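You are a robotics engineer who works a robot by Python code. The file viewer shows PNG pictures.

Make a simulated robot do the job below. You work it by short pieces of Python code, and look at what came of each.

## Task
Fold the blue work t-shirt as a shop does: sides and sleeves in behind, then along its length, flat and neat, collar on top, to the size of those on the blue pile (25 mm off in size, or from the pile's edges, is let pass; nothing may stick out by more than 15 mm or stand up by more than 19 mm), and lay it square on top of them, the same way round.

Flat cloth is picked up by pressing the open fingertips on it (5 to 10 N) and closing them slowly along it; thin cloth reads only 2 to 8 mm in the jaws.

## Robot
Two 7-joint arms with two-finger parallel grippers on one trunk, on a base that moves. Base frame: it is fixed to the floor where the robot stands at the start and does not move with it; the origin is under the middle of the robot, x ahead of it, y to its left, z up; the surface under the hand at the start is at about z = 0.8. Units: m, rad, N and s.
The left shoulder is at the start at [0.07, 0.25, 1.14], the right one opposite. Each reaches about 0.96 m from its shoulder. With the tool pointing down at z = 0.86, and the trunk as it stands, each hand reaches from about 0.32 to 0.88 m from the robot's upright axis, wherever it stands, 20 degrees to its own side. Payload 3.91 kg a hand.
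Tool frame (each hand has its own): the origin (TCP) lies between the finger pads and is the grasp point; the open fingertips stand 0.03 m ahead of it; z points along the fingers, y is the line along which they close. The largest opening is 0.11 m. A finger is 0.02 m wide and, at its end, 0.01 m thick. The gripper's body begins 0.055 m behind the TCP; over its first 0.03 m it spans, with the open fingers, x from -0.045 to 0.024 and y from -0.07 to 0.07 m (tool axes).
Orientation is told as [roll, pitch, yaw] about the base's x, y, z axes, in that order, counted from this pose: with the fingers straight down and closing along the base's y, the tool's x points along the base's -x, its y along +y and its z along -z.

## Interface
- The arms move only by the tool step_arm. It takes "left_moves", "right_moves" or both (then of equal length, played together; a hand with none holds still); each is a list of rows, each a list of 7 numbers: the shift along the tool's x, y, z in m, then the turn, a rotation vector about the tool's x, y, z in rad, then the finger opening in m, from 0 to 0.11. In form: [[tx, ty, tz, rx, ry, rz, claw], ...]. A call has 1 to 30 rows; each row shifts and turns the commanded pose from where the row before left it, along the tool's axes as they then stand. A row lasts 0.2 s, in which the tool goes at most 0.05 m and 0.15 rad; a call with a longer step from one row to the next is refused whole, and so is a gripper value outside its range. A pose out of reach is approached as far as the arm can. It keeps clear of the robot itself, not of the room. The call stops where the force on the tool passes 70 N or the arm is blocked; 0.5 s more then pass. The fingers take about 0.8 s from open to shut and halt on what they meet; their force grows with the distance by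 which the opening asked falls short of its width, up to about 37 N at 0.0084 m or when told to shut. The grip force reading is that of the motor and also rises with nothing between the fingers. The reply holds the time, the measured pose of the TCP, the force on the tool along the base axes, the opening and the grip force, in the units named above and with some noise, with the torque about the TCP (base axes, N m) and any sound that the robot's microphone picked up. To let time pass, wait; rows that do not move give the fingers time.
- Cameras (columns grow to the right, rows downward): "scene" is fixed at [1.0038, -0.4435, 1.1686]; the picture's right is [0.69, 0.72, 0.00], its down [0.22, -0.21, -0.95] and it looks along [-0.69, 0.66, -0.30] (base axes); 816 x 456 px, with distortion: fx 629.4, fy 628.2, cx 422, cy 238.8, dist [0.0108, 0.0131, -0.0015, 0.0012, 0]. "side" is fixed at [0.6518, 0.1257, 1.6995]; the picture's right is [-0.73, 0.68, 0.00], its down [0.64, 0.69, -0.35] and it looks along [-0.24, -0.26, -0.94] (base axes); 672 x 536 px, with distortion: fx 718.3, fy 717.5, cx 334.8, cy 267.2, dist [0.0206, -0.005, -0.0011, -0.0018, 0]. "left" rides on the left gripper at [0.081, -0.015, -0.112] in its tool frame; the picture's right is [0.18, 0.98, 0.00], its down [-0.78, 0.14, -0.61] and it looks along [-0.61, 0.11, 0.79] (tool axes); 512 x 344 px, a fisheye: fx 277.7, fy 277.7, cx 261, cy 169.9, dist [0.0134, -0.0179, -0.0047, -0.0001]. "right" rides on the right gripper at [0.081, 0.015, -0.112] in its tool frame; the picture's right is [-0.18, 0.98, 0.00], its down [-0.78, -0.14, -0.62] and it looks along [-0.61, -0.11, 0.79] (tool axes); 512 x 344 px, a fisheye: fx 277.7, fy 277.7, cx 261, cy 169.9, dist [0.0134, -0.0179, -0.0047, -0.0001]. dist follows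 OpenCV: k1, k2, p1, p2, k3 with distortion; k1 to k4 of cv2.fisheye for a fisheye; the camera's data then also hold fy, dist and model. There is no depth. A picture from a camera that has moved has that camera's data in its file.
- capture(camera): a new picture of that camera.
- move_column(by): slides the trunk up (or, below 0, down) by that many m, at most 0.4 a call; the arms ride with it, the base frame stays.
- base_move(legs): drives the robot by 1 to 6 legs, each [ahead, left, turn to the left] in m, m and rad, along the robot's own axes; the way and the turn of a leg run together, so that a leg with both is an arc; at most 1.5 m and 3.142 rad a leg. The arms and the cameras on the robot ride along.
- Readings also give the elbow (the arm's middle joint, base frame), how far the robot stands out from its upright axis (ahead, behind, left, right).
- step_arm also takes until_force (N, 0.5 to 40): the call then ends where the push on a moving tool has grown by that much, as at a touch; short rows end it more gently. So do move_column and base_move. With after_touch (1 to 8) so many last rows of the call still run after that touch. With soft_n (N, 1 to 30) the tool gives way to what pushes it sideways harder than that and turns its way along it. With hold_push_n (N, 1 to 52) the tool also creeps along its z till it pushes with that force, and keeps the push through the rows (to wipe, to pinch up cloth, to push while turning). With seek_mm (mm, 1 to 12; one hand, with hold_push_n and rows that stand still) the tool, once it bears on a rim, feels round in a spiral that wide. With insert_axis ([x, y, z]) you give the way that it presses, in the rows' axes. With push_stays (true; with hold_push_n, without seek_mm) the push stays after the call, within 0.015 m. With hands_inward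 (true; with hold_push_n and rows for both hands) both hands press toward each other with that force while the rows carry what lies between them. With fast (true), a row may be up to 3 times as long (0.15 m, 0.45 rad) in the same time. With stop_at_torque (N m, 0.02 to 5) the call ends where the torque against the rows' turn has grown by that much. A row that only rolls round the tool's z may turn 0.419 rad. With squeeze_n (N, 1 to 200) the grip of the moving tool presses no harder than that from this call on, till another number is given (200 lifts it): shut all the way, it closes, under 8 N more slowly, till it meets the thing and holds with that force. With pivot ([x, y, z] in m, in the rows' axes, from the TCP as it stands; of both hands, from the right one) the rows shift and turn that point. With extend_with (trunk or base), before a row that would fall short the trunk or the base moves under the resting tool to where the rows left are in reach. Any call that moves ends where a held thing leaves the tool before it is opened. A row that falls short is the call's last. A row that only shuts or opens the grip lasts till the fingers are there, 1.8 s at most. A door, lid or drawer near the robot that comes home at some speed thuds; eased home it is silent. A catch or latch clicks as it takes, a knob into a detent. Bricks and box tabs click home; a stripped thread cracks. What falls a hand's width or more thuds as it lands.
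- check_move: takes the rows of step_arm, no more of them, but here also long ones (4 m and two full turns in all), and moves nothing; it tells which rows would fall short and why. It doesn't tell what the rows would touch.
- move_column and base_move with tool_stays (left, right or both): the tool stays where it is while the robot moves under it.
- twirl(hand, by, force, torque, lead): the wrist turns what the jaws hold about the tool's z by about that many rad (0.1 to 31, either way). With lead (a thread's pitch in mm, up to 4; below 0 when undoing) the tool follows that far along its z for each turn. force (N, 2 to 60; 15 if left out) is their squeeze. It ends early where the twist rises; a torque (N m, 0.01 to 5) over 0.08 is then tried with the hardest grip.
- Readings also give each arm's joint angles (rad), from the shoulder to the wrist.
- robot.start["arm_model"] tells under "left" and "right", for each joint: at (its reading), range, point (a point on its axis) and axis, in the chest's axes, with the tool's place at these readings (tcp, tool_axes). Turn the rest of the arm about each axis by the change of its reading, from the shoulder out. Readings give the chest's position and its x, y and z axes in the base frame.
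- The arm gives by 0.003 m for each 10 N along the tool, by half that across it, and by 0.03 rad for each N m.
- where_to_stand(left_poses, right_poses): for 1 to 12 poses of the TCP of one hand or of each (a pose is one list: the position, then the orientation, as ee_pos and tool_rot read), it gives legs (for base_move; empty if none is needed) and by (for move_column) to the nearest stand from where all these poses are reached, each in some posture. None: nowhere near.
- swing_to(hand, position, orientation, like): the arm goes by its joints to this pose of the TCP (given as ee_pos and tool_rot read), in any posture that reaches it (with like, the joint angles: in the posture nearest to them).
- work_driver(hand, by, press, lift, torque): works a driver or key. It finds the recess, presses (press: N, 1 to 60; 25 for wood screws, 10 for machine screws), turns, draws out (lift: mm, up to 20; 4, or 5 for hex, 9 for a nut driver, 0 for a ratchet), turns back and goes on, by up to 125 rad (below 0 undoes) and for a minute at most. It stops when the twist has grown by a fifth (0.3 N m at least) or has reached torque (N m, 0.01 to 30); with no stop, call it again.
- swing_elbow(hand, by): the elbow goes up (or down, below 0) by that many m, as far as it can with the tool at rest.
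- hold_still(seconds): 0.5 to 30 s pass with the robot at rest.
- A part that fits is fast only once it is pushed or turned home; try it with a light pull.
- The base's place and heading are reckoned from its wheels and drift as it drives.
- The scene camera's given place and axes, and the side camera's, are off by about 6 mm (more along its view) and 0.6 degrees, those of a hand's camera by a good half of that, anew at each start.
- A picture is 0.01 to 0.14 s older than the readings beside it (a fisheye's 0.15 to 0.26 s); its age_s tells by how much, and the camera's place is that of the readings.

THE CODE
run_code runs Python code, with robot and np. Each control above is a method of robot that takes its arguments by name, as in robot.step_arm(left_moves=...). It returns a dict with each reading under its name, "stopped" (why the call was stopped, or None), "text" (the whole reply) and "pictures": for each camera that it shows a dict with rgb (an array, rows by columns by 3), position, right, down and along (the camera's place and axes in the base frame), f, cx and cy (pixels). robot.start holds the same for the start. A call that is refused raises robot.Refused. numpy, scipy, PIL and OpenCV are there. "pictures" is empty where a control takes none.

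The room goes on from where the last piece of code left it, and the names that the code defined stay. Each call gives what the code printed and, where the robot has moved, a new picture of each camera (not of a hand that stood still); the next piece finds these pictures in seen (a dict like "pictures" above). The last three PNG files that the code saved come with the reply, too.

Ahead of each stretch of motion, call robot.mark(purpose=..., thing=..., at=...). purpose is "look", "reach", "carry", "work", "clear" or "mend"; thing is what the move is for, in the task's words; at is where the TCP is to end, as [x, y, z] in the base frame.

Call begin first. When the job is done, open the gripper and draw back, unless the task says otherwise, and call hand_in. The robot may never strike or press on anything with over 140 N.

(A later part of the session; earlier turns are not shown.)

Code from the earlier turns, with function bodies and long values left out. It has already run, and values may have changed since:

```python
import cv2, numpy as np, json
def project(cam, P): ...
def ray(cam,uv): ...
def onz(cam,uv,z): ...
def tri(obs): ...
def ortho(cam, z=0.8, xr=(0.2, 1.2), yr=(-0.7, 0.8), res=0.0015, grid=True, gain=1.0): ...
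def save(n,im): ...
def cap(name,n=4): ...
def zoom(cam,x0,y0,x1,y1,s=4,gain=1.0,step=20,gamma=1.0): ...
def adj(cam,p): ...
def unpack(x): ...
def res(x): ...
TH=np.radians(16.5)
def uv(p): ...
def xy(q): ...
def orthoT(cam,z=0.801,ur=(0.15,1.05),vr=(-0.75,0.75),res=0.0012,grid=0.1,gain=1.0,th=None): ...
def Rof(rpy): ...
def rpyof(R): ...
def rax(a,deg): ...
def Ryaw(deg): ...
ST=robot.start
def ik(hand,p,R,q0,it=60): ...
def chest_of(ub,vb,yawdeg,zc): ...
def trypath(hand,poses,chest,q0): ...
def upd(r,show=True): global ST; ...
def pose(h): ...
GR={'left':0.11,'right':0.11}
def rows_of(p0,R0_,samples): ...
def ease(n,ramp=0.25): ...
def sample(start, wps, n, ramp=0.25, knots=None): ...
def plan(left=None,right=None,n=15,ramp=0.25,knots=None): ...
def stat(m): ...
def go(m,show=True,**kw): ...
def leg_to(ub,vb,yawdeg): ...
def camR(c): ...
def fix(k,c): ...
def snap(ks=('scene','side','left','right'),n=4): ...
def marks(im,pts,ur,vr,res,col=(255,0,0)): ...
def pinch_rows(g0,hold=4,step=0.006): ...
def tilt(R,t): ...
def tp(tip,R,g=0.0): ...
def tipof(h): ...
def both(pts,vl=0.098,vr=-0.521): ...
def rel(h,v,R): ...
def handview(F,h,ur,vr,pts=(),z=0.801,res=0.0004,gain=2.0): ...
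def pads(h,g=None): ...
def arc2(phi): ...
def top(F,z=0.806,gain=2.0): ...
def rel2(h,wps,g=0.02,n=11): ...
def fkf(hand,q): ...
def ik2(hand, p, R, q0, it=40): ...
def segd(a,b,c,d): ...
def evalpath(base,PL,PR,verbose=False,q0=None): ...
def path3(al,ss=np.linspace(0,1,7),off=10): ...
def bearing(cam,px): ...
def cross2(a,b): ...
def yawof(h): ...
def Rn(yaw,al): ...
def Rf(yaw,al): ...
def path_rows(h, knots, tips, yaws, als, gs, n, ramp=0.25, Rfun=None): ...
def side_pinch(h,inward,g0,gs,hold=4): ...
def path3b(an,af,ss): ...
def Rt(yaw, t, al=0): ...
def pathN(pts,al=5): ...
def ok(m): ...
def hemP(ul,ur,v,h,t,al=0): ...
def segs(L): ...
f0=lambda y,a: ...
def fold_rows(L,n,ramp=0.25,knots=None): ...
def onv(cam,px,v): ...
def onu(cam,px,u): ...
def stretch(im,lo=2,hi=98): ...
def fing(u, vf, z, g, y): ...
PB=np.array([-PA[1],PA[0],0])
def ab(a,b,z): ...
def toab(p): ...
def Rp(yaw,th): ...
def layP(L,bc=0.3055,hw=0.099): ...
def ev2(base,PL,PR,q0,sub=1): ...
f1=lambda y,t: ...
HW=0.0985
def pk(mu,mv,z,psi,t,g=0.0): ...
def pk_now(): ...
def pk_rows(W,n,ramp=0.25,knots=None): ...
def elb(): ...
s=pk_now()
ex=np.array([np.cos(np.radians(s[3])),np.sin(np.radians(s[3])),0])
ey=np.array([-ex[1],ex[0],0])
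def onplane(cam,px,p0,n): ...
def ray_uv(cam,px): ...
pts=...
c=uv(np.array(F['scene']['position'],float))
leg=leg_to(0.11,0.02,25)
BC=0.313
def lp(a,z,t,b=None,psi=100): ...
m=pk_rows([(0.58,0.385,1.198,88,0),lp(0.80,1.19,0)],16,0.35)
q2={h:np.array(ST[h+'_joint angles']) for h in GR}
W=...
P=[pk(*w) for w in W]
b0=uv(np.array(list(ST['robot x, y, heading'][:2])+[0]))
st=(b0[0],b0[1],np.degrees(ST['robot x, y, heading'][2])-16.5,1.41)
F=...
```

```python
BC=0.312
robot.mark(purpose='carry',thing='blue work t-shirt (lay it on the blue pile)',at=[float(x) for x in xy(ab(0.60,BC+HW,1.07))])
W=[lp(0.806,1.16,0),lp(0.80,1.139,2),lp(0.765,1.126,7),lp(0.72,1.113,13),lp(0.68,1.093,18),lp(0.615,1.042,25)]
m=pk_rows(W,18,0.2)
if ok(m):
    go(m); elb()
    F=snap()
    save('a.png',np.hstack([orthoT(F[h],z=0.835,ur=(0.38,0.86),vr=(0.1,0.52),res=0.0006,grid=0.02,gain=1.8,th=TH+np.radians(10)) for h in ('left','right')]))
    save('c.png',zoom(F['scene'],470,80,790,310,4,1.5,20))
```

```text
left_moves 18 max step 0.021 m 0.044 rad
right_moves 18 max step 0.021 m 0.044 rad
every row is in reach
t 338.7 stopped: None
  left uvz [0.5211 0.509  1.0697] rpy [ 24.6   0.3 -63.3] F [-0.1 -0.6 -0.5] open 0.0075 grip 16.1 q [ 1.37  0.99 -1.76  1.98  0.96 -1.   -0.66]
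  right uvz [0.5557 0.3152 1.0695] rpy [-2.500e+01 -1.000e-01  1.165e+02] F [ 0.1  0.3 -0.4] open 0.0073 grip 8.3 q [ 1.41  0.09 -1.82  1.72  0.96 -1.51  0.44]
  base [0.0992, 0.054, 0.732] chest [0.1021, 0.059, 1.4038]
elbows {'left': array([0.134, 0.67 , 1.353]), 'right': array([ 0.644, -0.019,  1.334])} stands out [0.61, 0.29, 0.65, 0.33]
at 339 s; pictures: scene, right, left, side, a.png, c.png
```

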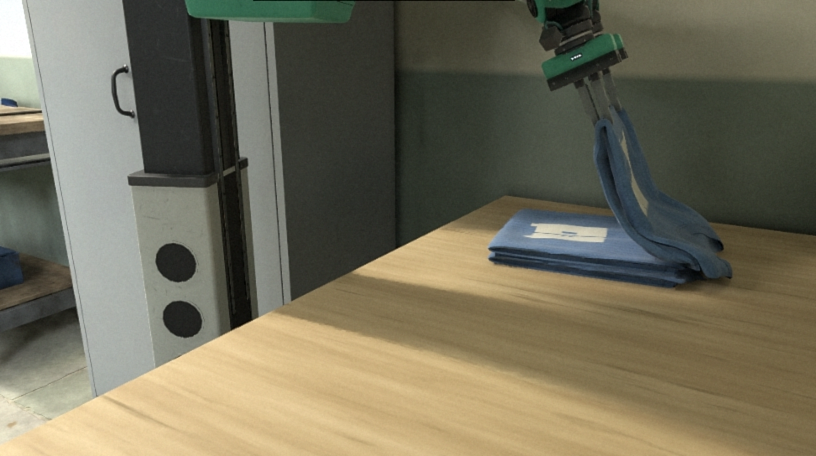

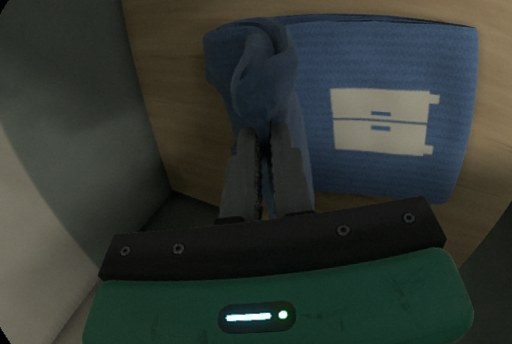

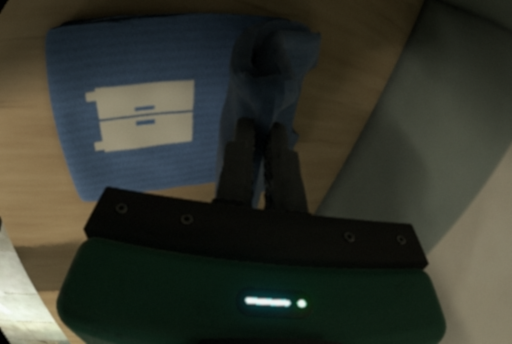

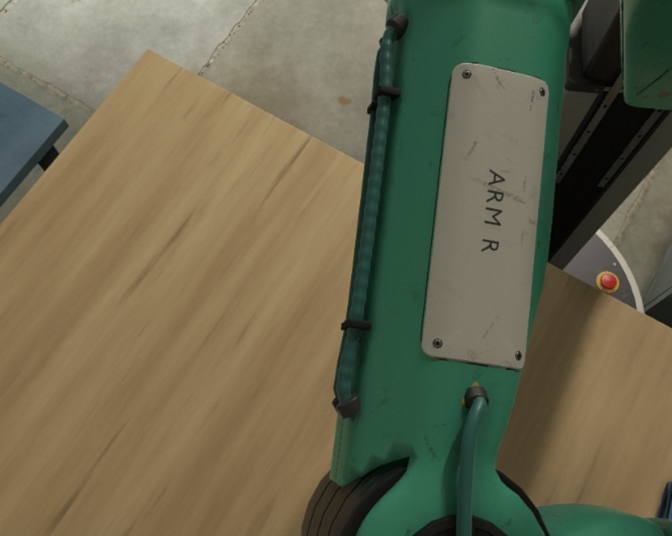

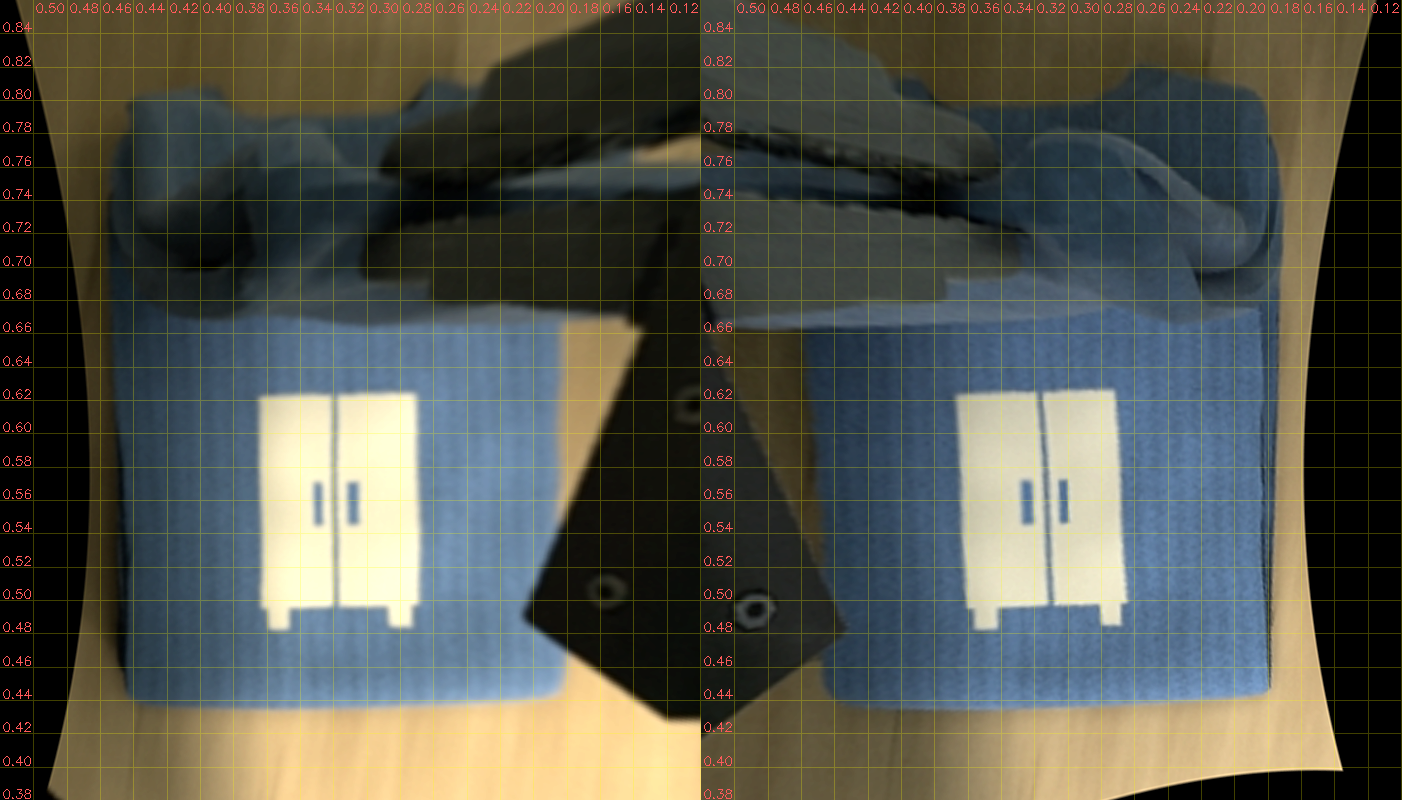

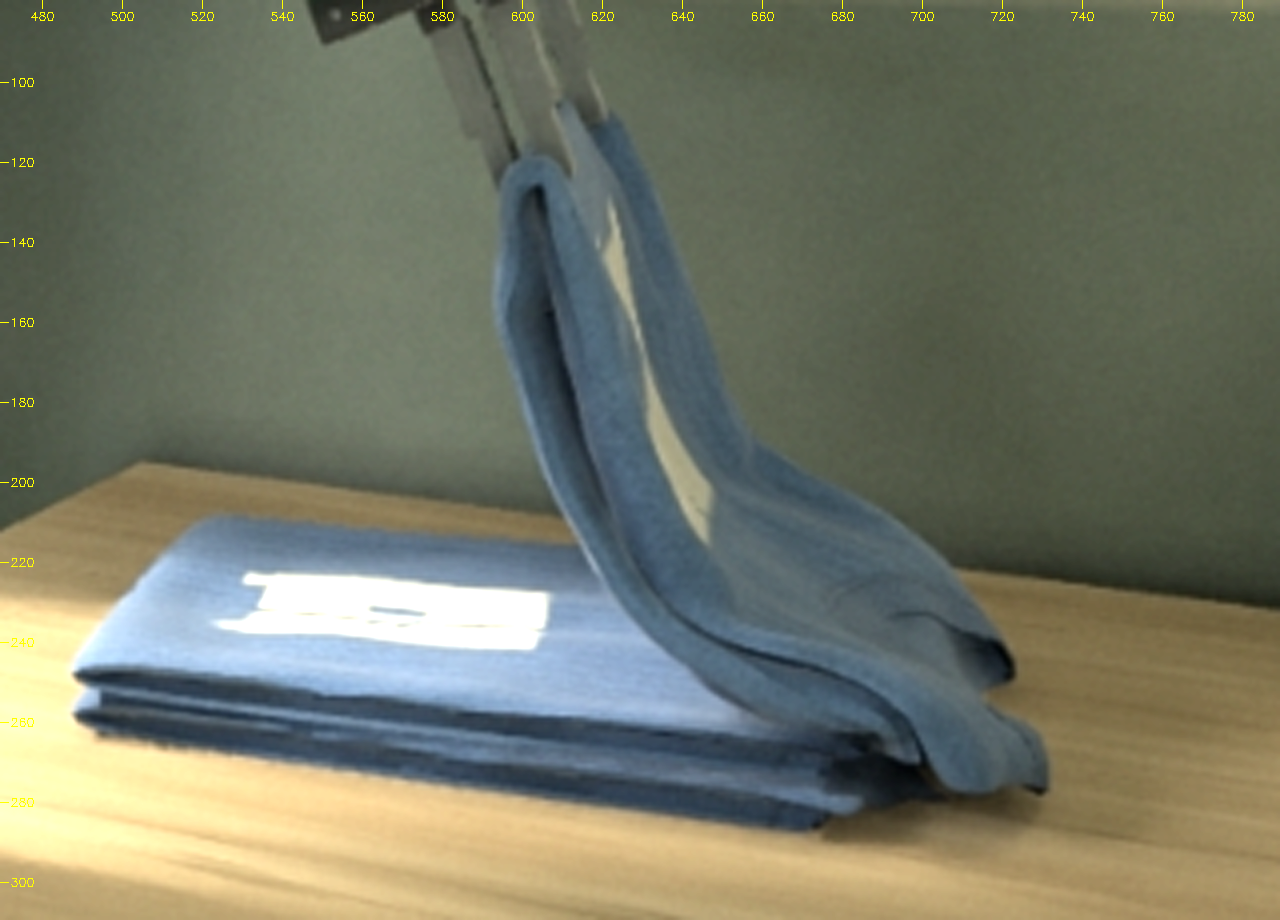

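```python
BC=0.315
robot.mark(purpose='carry',thing='blue work t-shirt (lay it on the blue pile)',at=[float(x) for x in xy(ab(0.448,BC+HW,0.925))])
W=[lp(0.558,1.018,33),lp(0.50,0.958,41),lp(0.468,0.903,45)]
m=pk_rows(W,14,0.25)
if ok(m):
    go(m); elb()
    F=snap()
    save('a.png',np.hstack([orthoT(F[h],z=0.84,ur=(0.38,0.86),vr=(0.1,0.52),res=0.0006,grid=0.02,gain=2.2,th=TH+np.radians(10)) for h in ('left','right')]))
    save('c.png',zoom(F['scene'],450,120,770,310,4,1.5,20))
```

```text
left_moves 14 max step 0.021 m 0.045 rad
right_moves 14 max step 0.021 m 0.045 rad
every row is in reach
t 342.4 stopped: None
  left uvz [0.3694 0.4844 0.9232] rpy [ 45.1  -0.1 -63.6] F [ 0.5  0.  -0.3] open 0.0075 grip 15.6 q [ 0.77  1.18 -1.79  2.08 -0.32 -0.74  0.09]
  right uvz [0.402  0.2913 0.9244] rpy [-44.8   0.2 116.5] F [0.2 0.7 0. ] open 0.0073 grip 8.6 q [ 1.12 -0.24 -2.2   1.63  0.55 -1.75  0.9 ]
  base [0.0992, 0.054, 0.732] chest [0.1, 0.0585, 1.4042]
elbows {'left': array([0.013, 0.656, 1.281]), 'right': array([0.54 , 0.074, 1.225])} stands out [0.5, 0.29, 0.69, 0.32]
at 344 s; pictures: scene, right, left, side, a.png, c.png
```

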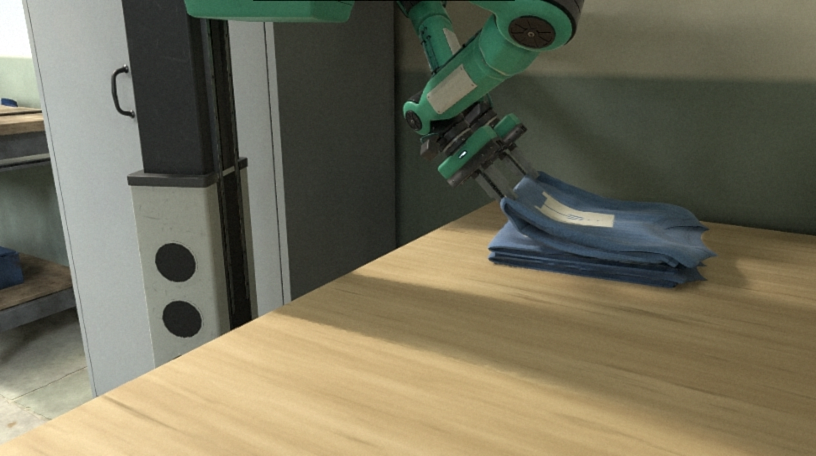

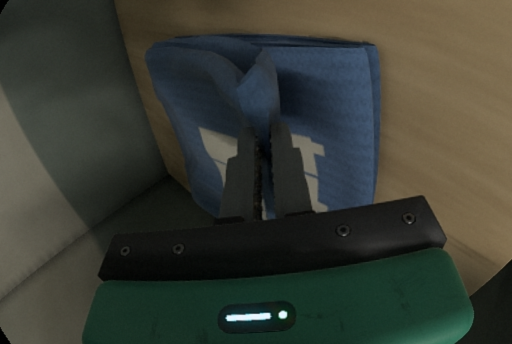

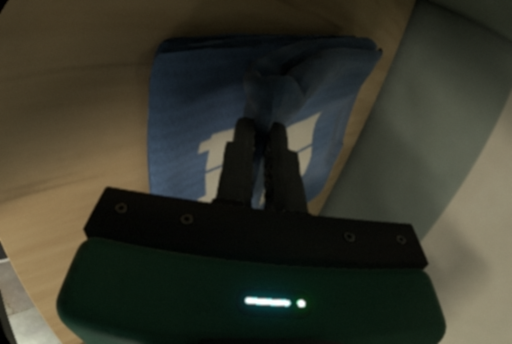

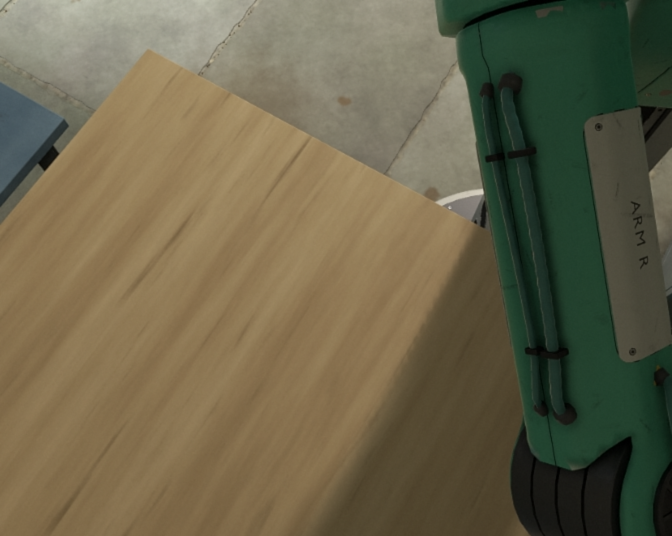

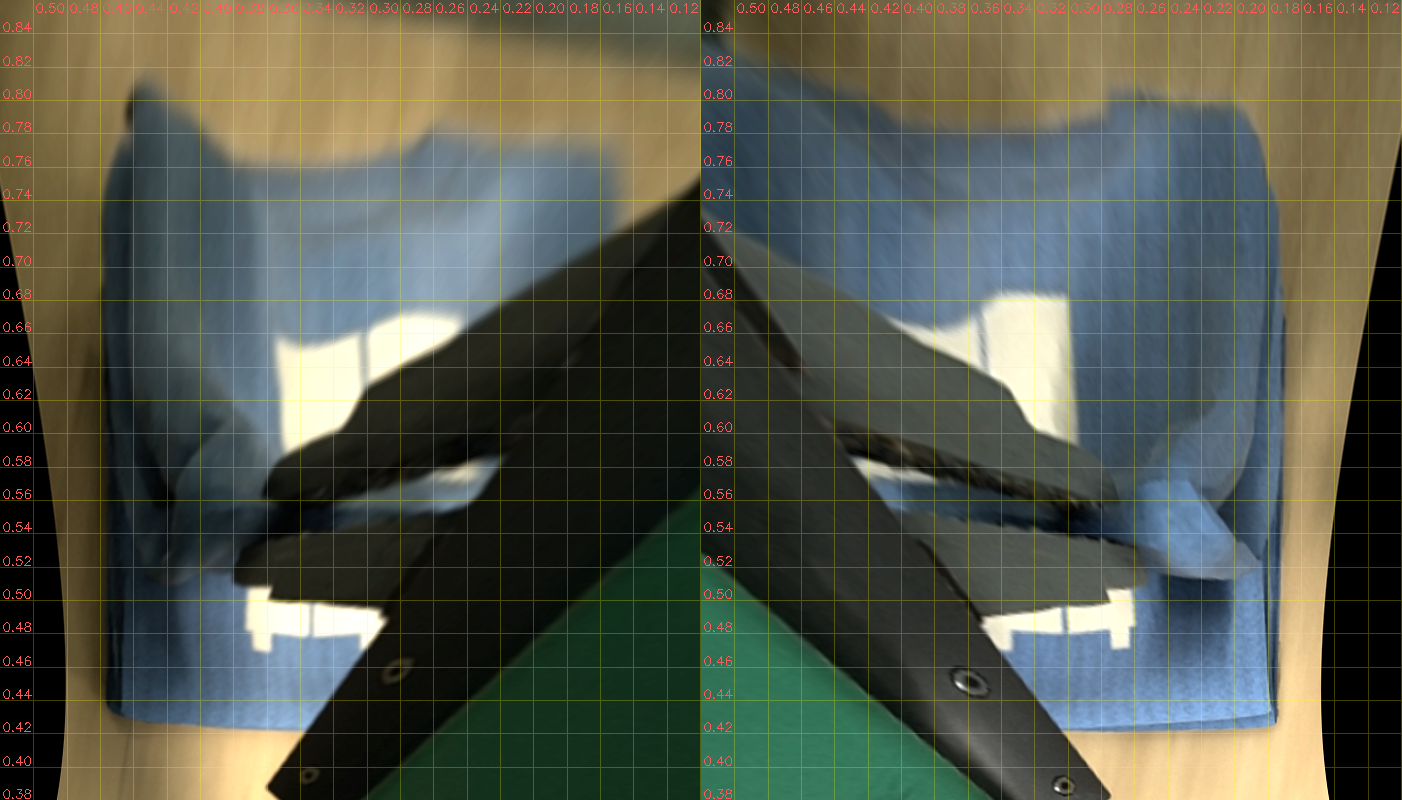

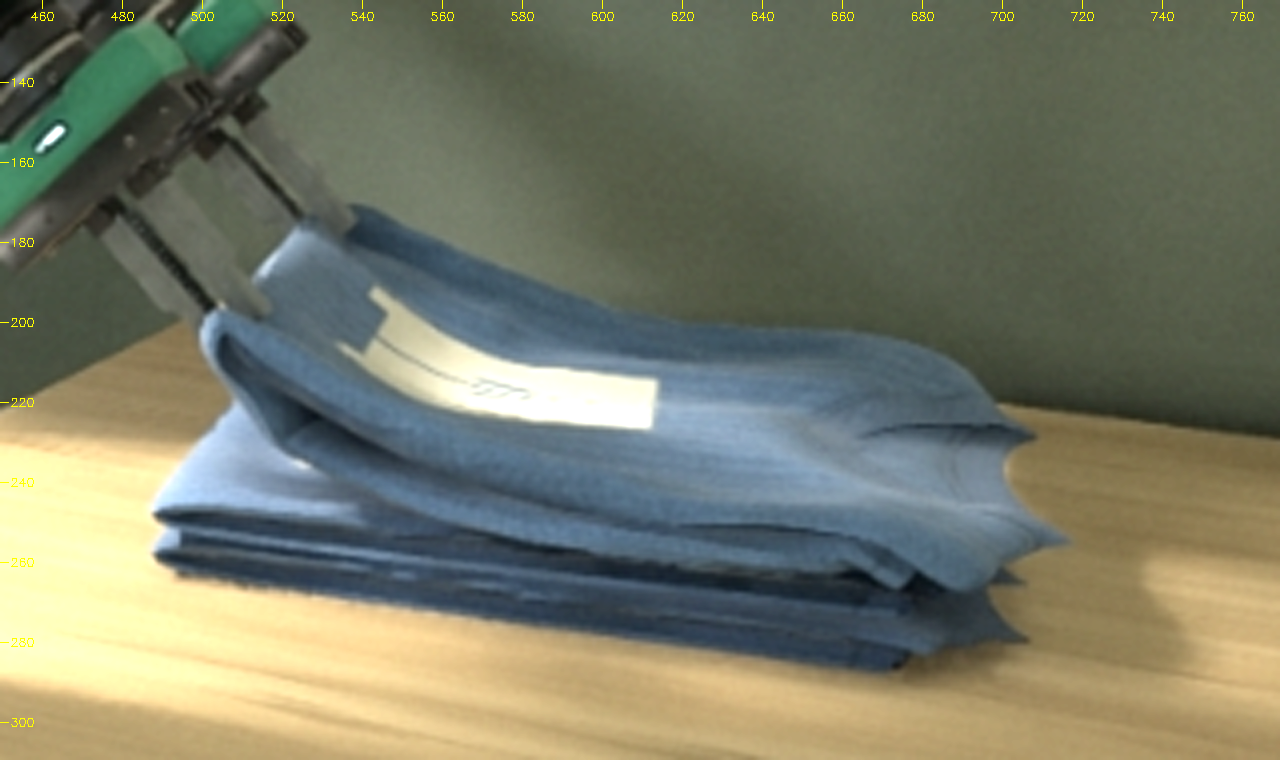

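```python
robot.mark(purpose='carry',thing='blue work t-shirt (lay it on the blue pile)',at=[float(x) for x in xy(ab(0.425,BC+HW,0.875))])
m=pk_rows([lp(0.454,0.875,45),lp(0.446,0.854,45)],6,0.3)
if ok(m):
    go(m); elb()
    F=snap(); save('c.png',zoom(F['scene'],450,120,770,310,4,1.5,20))
    save('a.png',np.hstack([orthoT(F[h],z=0.83,ur=(0.38,0.60),vr=(0.1,0.52),res=0.0006,grid=0.02,gain=2.2,th=TH+np.radians(10)) for h in ('left','right')]))
```

```text
left_moves 6 max step 0.013 m 0.006 rad
right_moves 6 max step 0.013 m 0.008 rad
every row is in reach
t 346.3 stopped: None
  left uvz [0.3464 0.4806 0.875 ] rpy [ 45.1   0.  -63.6] F [ 0.5 -0.5  0.7] open 0.0075 grip 15.8 q [ 0.65  1.14 -1.78  1.98 -0.49 -0.72  0.21]
  right uvz [0.3807 0.2875 0.8754] rpy [-45.   -0.4 116.5] F [0.5 0.7 0.7] open 0.0075 grip 8.6 q [ 0.94 -0.22 -2.19  1.52  0.38 -1.75  0.85]
  base [0.0992, 0.054, 0.732] chest [0.0998, 0.0582, 1.4044]
elbows {'left': array([0.011, 0.647, 1.256]), 'right': array([0.511, 0.053, 1.167])} stands out [0.46, 0.29, 0.68, 0.32]
at 347 s; pictures: scene, right, left, side, c.png, a.png
```

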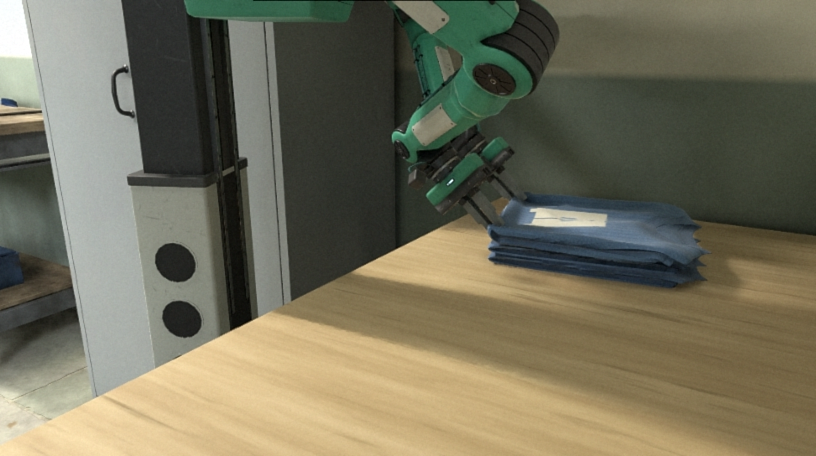

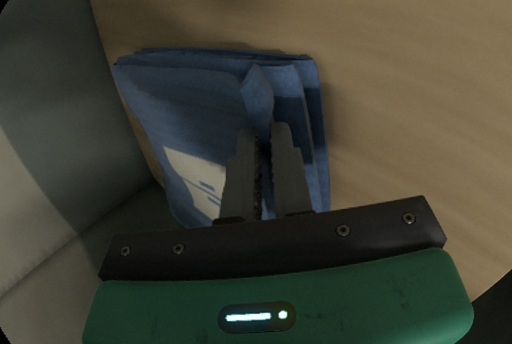

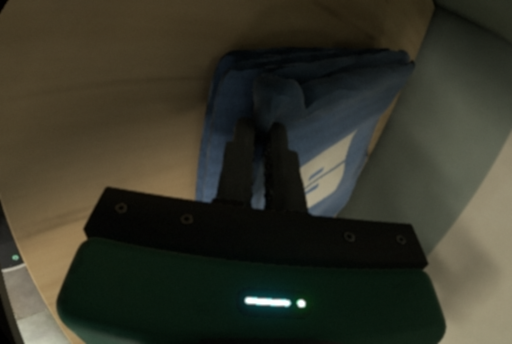

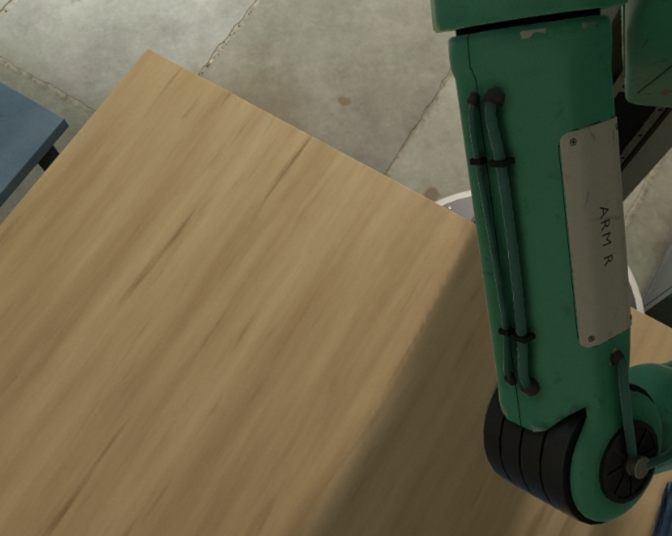

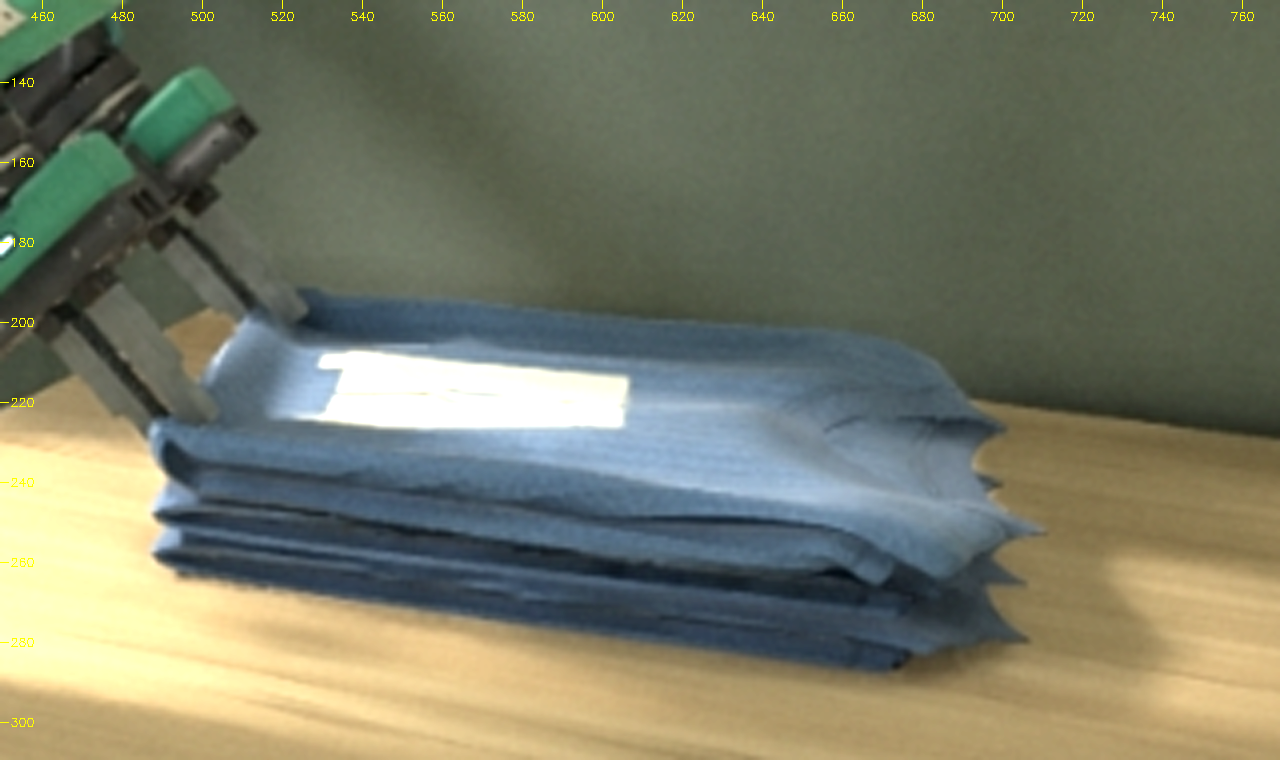

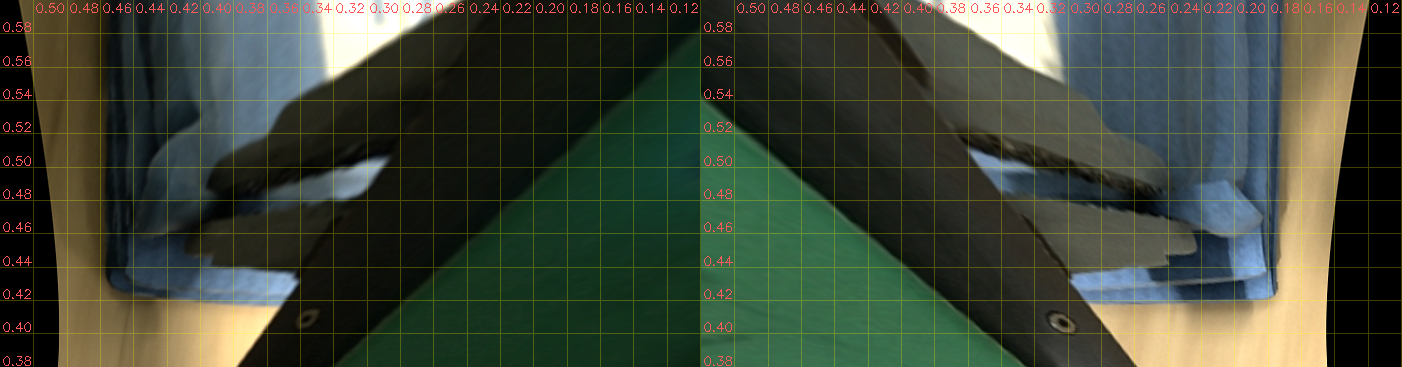

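```python
robot.mark(purpose='clear',thing='blue work t-shirt',at=[float(x) for x in xy(ab(0.46,BC+HW,1.0))])
m={}
for i,h in enumerate(('left','right')):
    p,R=pose(h); y=uv(R[:,1]); y=y*np.sign(y[2])
    S=[(p+y*0.005,R,0.018),(p+y*0.010,R,0.028),(p+y*0.0135,R,0.035)]
    S+=sample(S[-1],[pk(*lp(0.428,0.869,40),0.035)[i],pk(*lp(0.412,0.90,28),0.035)[i],pk(*lp(0.46,0.975,5),0.035)[i]],12,0.2)
    m[h+'_moves']=rows_of(p,R,S)
if ok(m):
    go(m); elb()
    F=snap(n=8); save('c.png',zoom(F['scene'],470,170,730,300,5,1.5,20))
    save('a.png',np.hstack([orthoT(F[h],z=0.855,ur=(0.38,0.86),vr=(0.1,0.52),res=0.0006,grid=0.02,gain=2.2,th=TH+np.radians(10)) for h in ('left','right')]))
```

```text
left_moves 15 max step 0.022 m 0.072 rad
right_moves 15 max step 0.022 m 0.073 rad
every row is in reach
t 350.7 stopped: None
  left uvz [0.3779 0.4869 1.0051] rpy [  4.9   0.2 -63.2] F [-0.2 -0.   0. ] open 0.0348 grip 0.0 q [ 1.3   1.12 -1.87  2.12  1.07 -1.13 -0.69]
  right uvz [0.4127 0.2934 1.0049] rpy [ -5.2   0.  116.5] F [0.4 0.2 0.2] open 0.0345 grip 0.1 q [ 1.09  0.05 -1.69  1.78  0.99 -1.58  0.47]
  base [0.0992, 0.054, 0.732] chest [0.1007, 0.0584, 1.4032]
elbows {'left': array([0.081, 0.675, 1.345]), 'right': array([ 0.6  , -0.02 ,  1.216])} stands out [0.5, 0.29, 0.68, 0.32]
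at 351 s; pictures: scene, right, left, side, c.png, a.png
```

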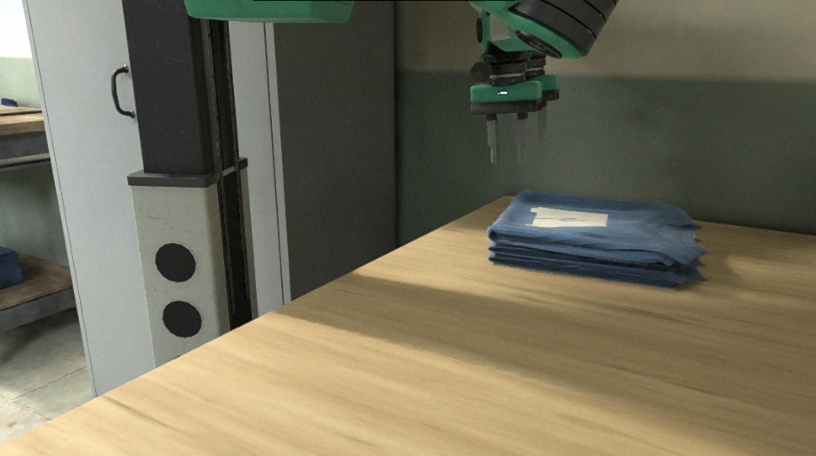

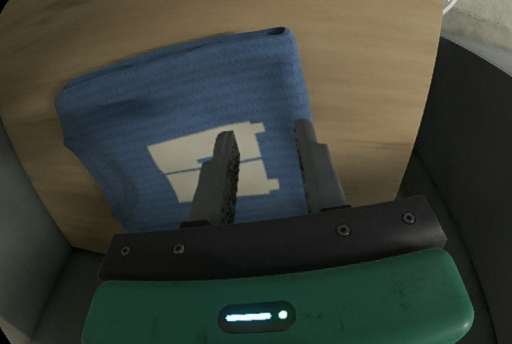

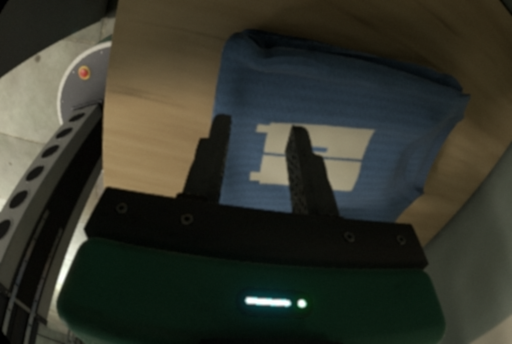

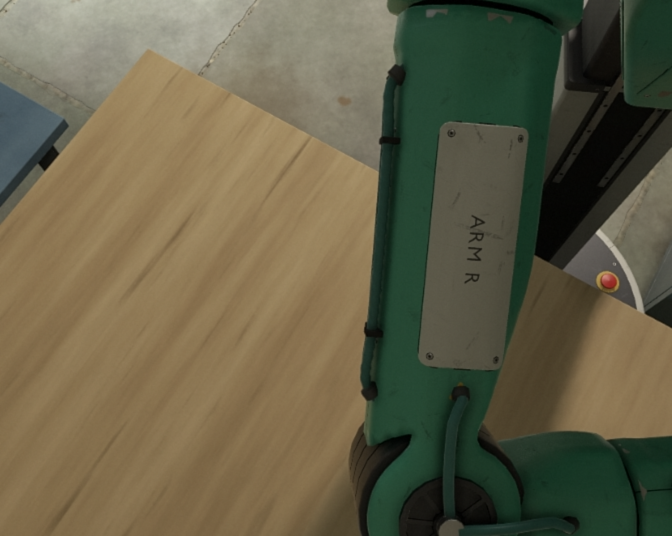

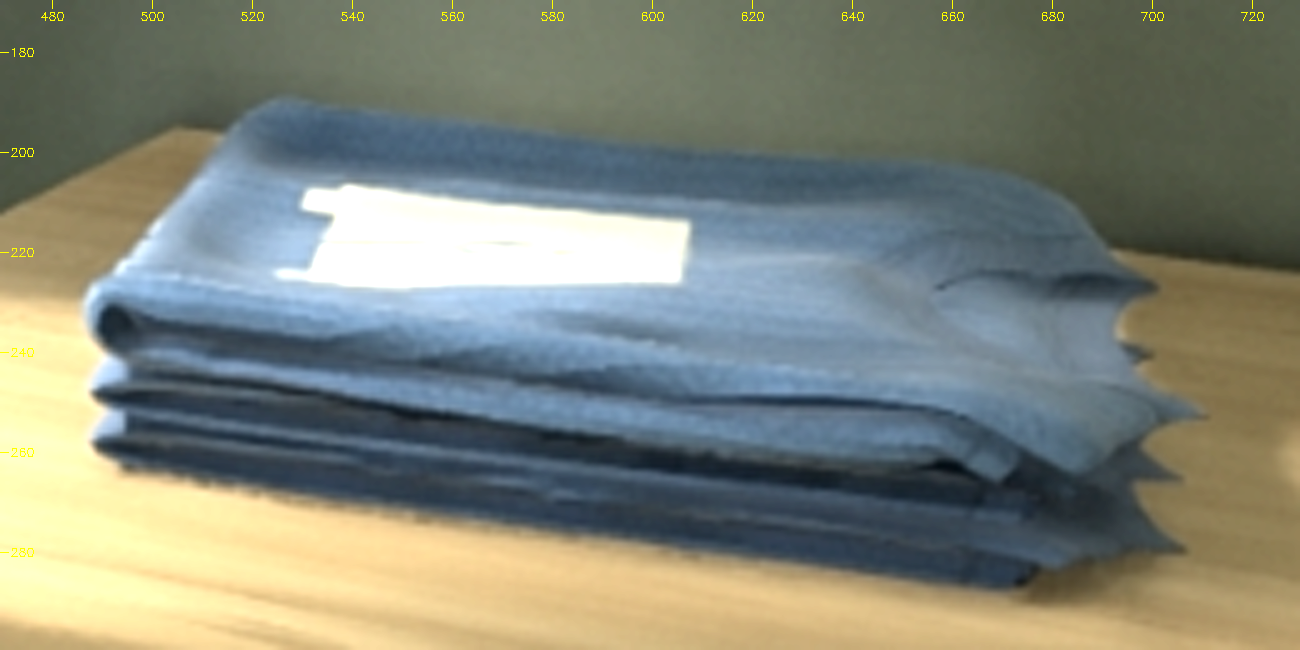

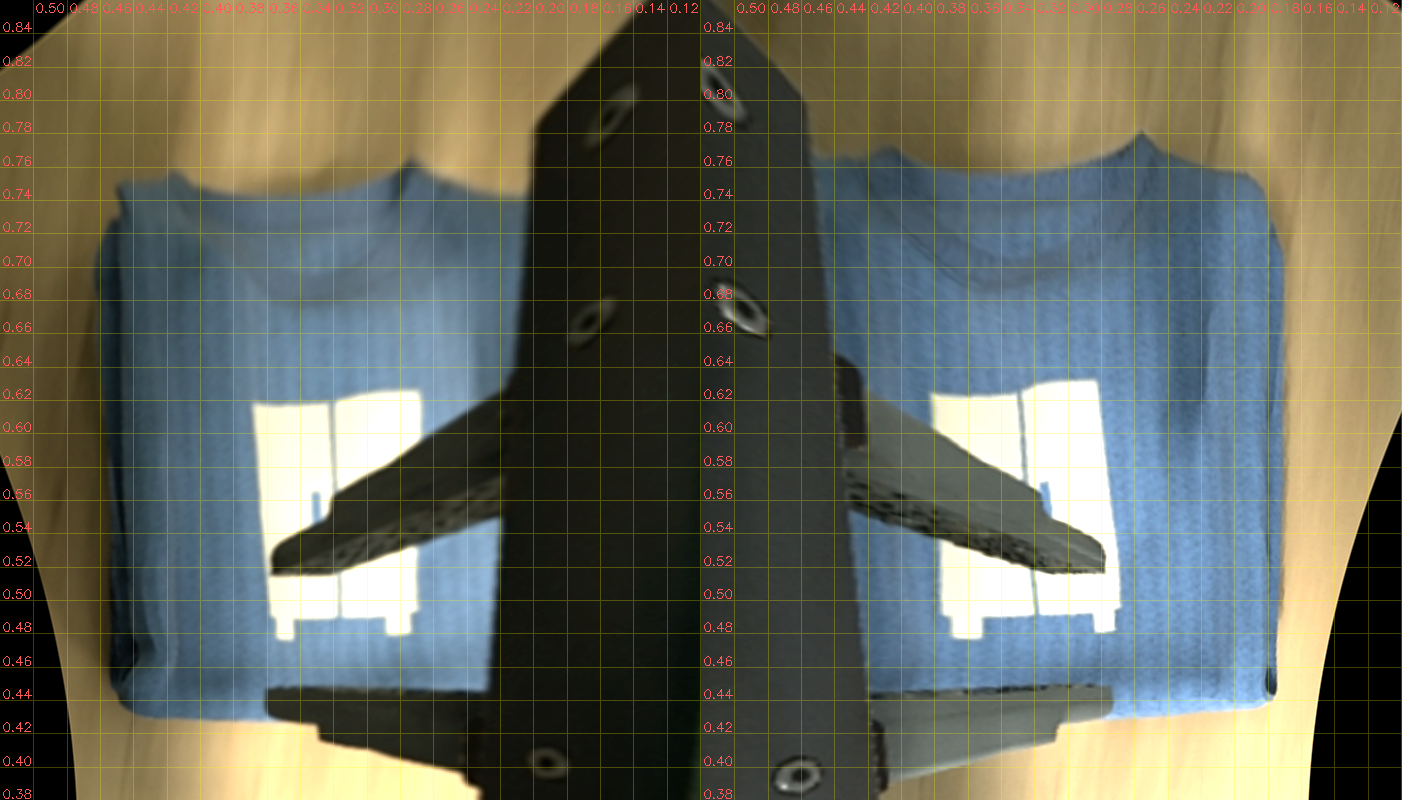

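```python
im=zoom(F['scene'],470,100,570,180,10,1.8,10)
for h in GR:
    for P in pads(h):
        q=np.ravel(project(F['scene'],xy(P))); cv2.drawMarker(im,(int((q[0]-470+0.5)*10),int((q[1]-100+0.5)*10)),(255,0,0) if h=='left' else (255,255,0),0,8)
save('a.png',im)
save('b.png',np.hstack([zoom(F['left'],200,10,480,230,3,2.6,20),zoom(F['right'],40,10,320,230,3,2.2,20)]))
```

```text
at 351 s; pictures: a.png, b.png
```

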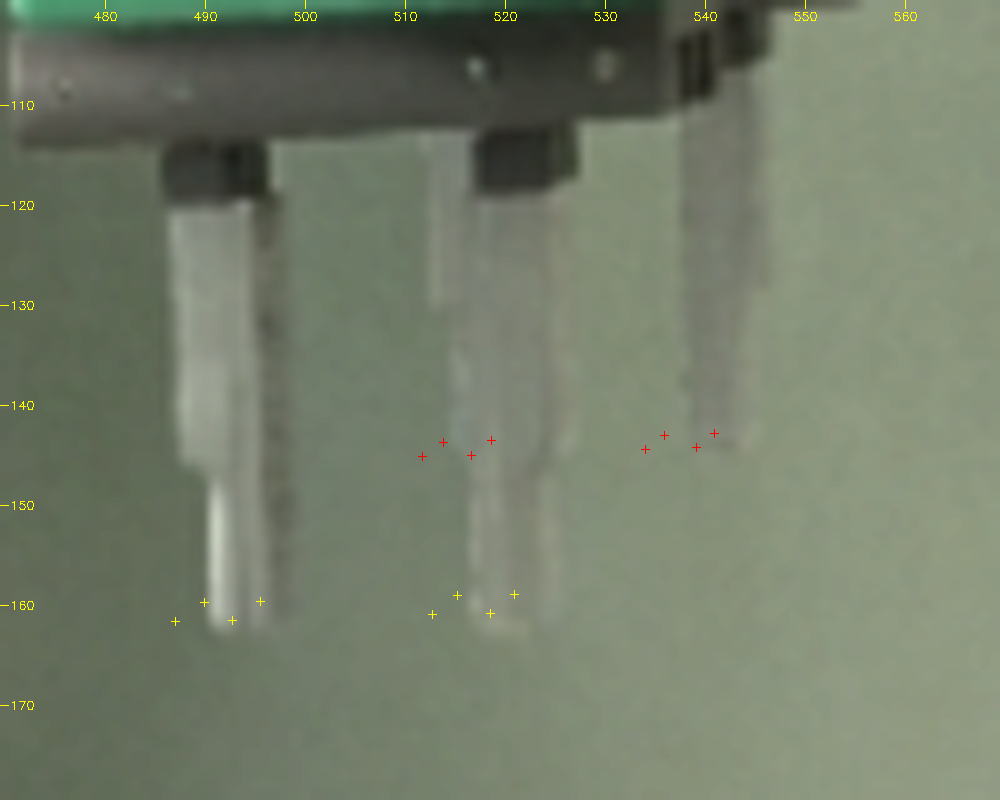

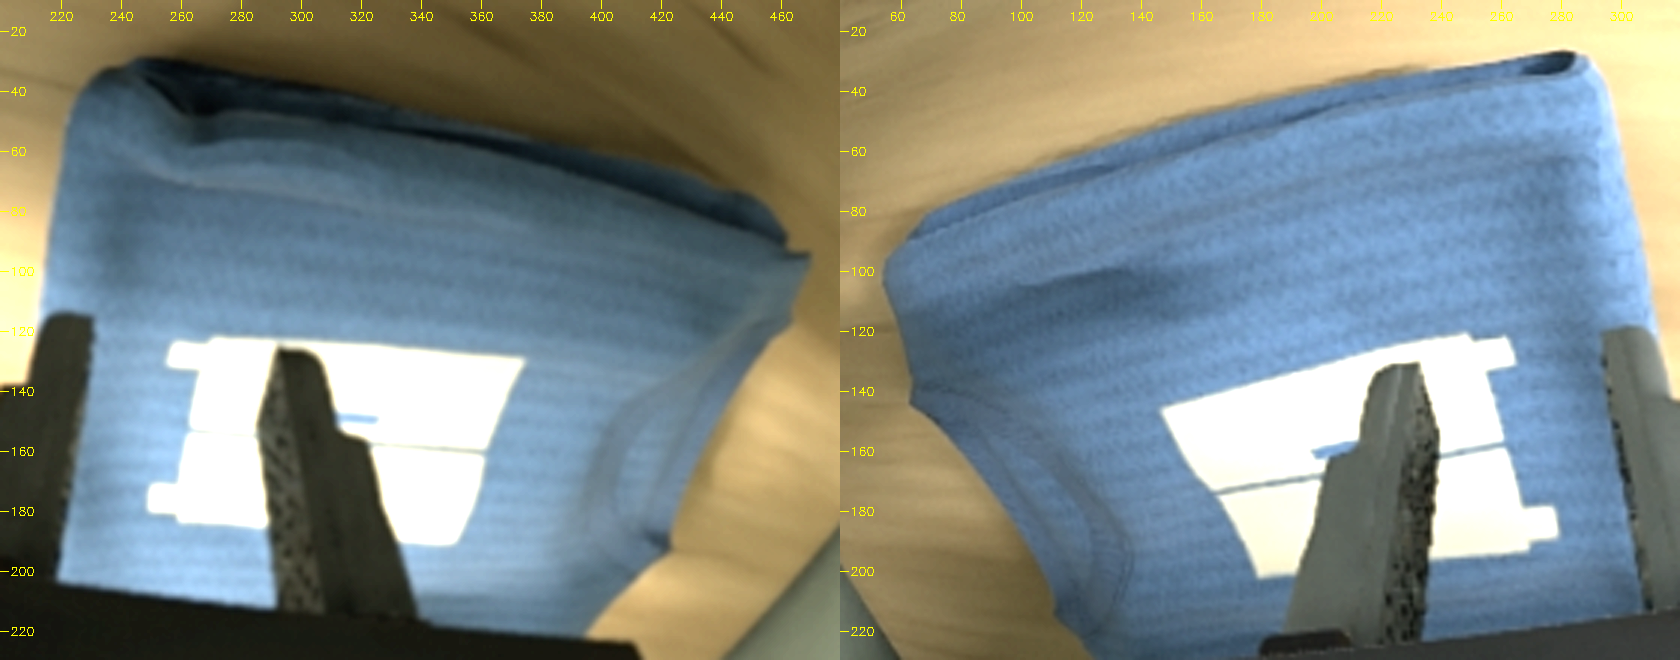

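```python
def scn(F):
    c=dict(F['scene']); c['cx']=c['cx']+3.5; c['cy']=c['cy']+1.2; return c
SC=scn(F)
fe={'print top L':((374.5,129),(178.5,202),(607.3,213.5)),'print top C':((361,160),(165,174),None),'print top R':((351.5,191),(146,146),(606,226)),'print base C':((262,153.5),(261,158.5),None),
'leg L':((256.5,123.5),(279,189),(530,207.5)),'leg R':((248.5,180.5),(262,122),(524.5,225)),'neck R':((423,193),(63,144),(711,252.3)),'neck L':((463,117),(111,214),(701,227))}
for k,(l,r,s) in fe.items():
    P,e=tri([(F['left'],l),(F['right'],r)]); out='%-13s hands %s e %.4f'%(k,toab(uv(P)).round(3),e[0])
    if s: P,e=tri([(F['left'],l),(F['right'],r),(SC,s)]); out+='  with scene %s e %s'%(toab(uv(P)).round(3),np.round(e,4))
    print(out)
def onb(cam,px,b):
    c=uv(np.array(cam['position'],float)); d=uv(ray(cam,px)[0]); P=c+d*(b-c@PB)/(d@PB); return toab(P)
print('mine far silhouette (b=.43)',[onb(SC,p,0.43).round(3) for p in [(526,189),(545,191.5),(580,196.5),(620,200),(660,202),(675,205)]])
print('mine near top (b=.195)',[onb(SC,p,0.195).round(3) for p in [(494,225),(520,227),(560,233),(600,239),(640,243),(665,246)]])
print('pile far silhouette (b=.43)',[onb(SC,p,0.43).round(3) for p in [(526,208.5),(545,209.5),(580,213),(620,216),(660,219.5),(675,222)]])
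print('pile print top L/R',onb(SC,(607.3,227.5),0.363).round(3),onb(SC,(604,242),0.268).round(3),'leg L',onb(SC,(530,222.5),0.358).round(3),'neck R',onb(SC,(705.5,265.5),0.245).round(3),'neck L',onb(SC,(700,240.5),0.39).round(3))
print('pile near edge (b=.18)',[onb(SC,p,0.18).round(3) for p in [(488,247.5),(520,249),(560,254),(600,258),(640,261.5),(686,268)]])
```

```text
print top L   hands [0.615 0.372 0.864] e 0.0027  with scene [0.62  0.373 0.86 ] e [0.0048 0.0034 0.0038]
print top C   hands [0.617 0.325 0.86 ] e 0.0023
print top R   hands [0.622 0.276 0.866] e 0.0023  with scene [0.626 0.276 0.861] e [0.0045 0.0031 0.0035]
print base C  hands [0.49  0.318 0.858] e 0.0013
leg L         hands [0.475 0.36  0.866] e 0.0009  with scene [0.476 0.36  0.863] e [0.0019 0.0023 0.0023]
leg R         hands [0.481 0.272 0.855] e 0.0010  with scene [0.482 0.272 0.851] e [0.003  0.0022 0.0031]
neck R        hands [0.788 0.26  0.843] e 0.0054  with scene [0.798 0.258 0.837] e [0.0079 0.006  0.004 ]
neck L        hands [0.777 0.411 0.844] e 0.0047  with scene [0.788 0.413 0.838] e [0.0075 0.0059 0.0047]
mine far silhouette (b=.43) [array([0.453, 0.43 , 0.881]), array([0.493, 0.43 , 0.879]), array([0.564, 0.43 , 0.875]), array([0.641, 0.43 , 0.874]), array([0.715, 0.43 , 0.876]), array([0.743, 0.43 , 0.873])]
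mine near top (b=.195) [array([0.446, 0.195, 0.865]), array([0.492, 0.195, 0.866]), array([0.561, 0.195, 0.863]), array([0.627, 0.195, 0.859]), array([0.69 , 0.195, 0.859]), array([0.728, 0.195, 0.858])]
pile far silhouette (b=.43) [array([0.455, 0.43 , 0.84 ]), array([0.495, 0.43 , 0.841]), array([0.566, 0.43 , 0.84 ]), array([0.644, 0.43 , 0.841]), array([0.719, 0.43 , 0.841]), array([0.747, 0.43 , 0.839])]
pile print top L/R [0.626 0.363 0.834] [0.629 0.268 0.833] leg L [0.479 0.358 0.83 ] neck R [0.795 0.245 0.817] neck L [0.792 0.39  0.818]
pile near edge (b=.18) [array([0.44 , 0.18 , 0.827]), array([0.497, 0.18 , 0.831]), array([0.565, 0.18 , 0.83 ]), array([0.631, 0.18 , 0.831]), array([0.693, 0.18 , 0.832]), array([0.762, 0.18 , 0.83 ])]
at 351 s; pictures: none, as the robot has not moved
```

```python
TP=TH+np.radians(10)
save('a.png',np.hstack([orthoT(F['left'],z=0.868,ur=(0.40,0.82),vr=(0.36,0.50),res=0.0004,grid=0.02,gain=2.8,th=TP),orthoT(F['left'],z=0.85,ur=(0.40,0.82),vr=(0.36,0.50),res=0.0004,grid=0.02,gain=2.8,th=TP),orthoT(F['right'],z=0.856,ur=(0.40,0.82),vr=(0.13,0.27),res=0.0004,grid=0.02,gain=2.2,th=TP),orthoT(F['right'],z=0.84,ur=(0.40,0.82),vr=(0.13,0.27),res=0.0004,grid=0.02,gain=2.2,th=TP)]))
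print([toab(uv(np.array(F[h]['position']))).round(3) for h in GR])
```

```text
[array([0.431, 0.496, 1.118]), array([0.433, 0.135, 1.115])]
at 351 s; pictures: a.png
```

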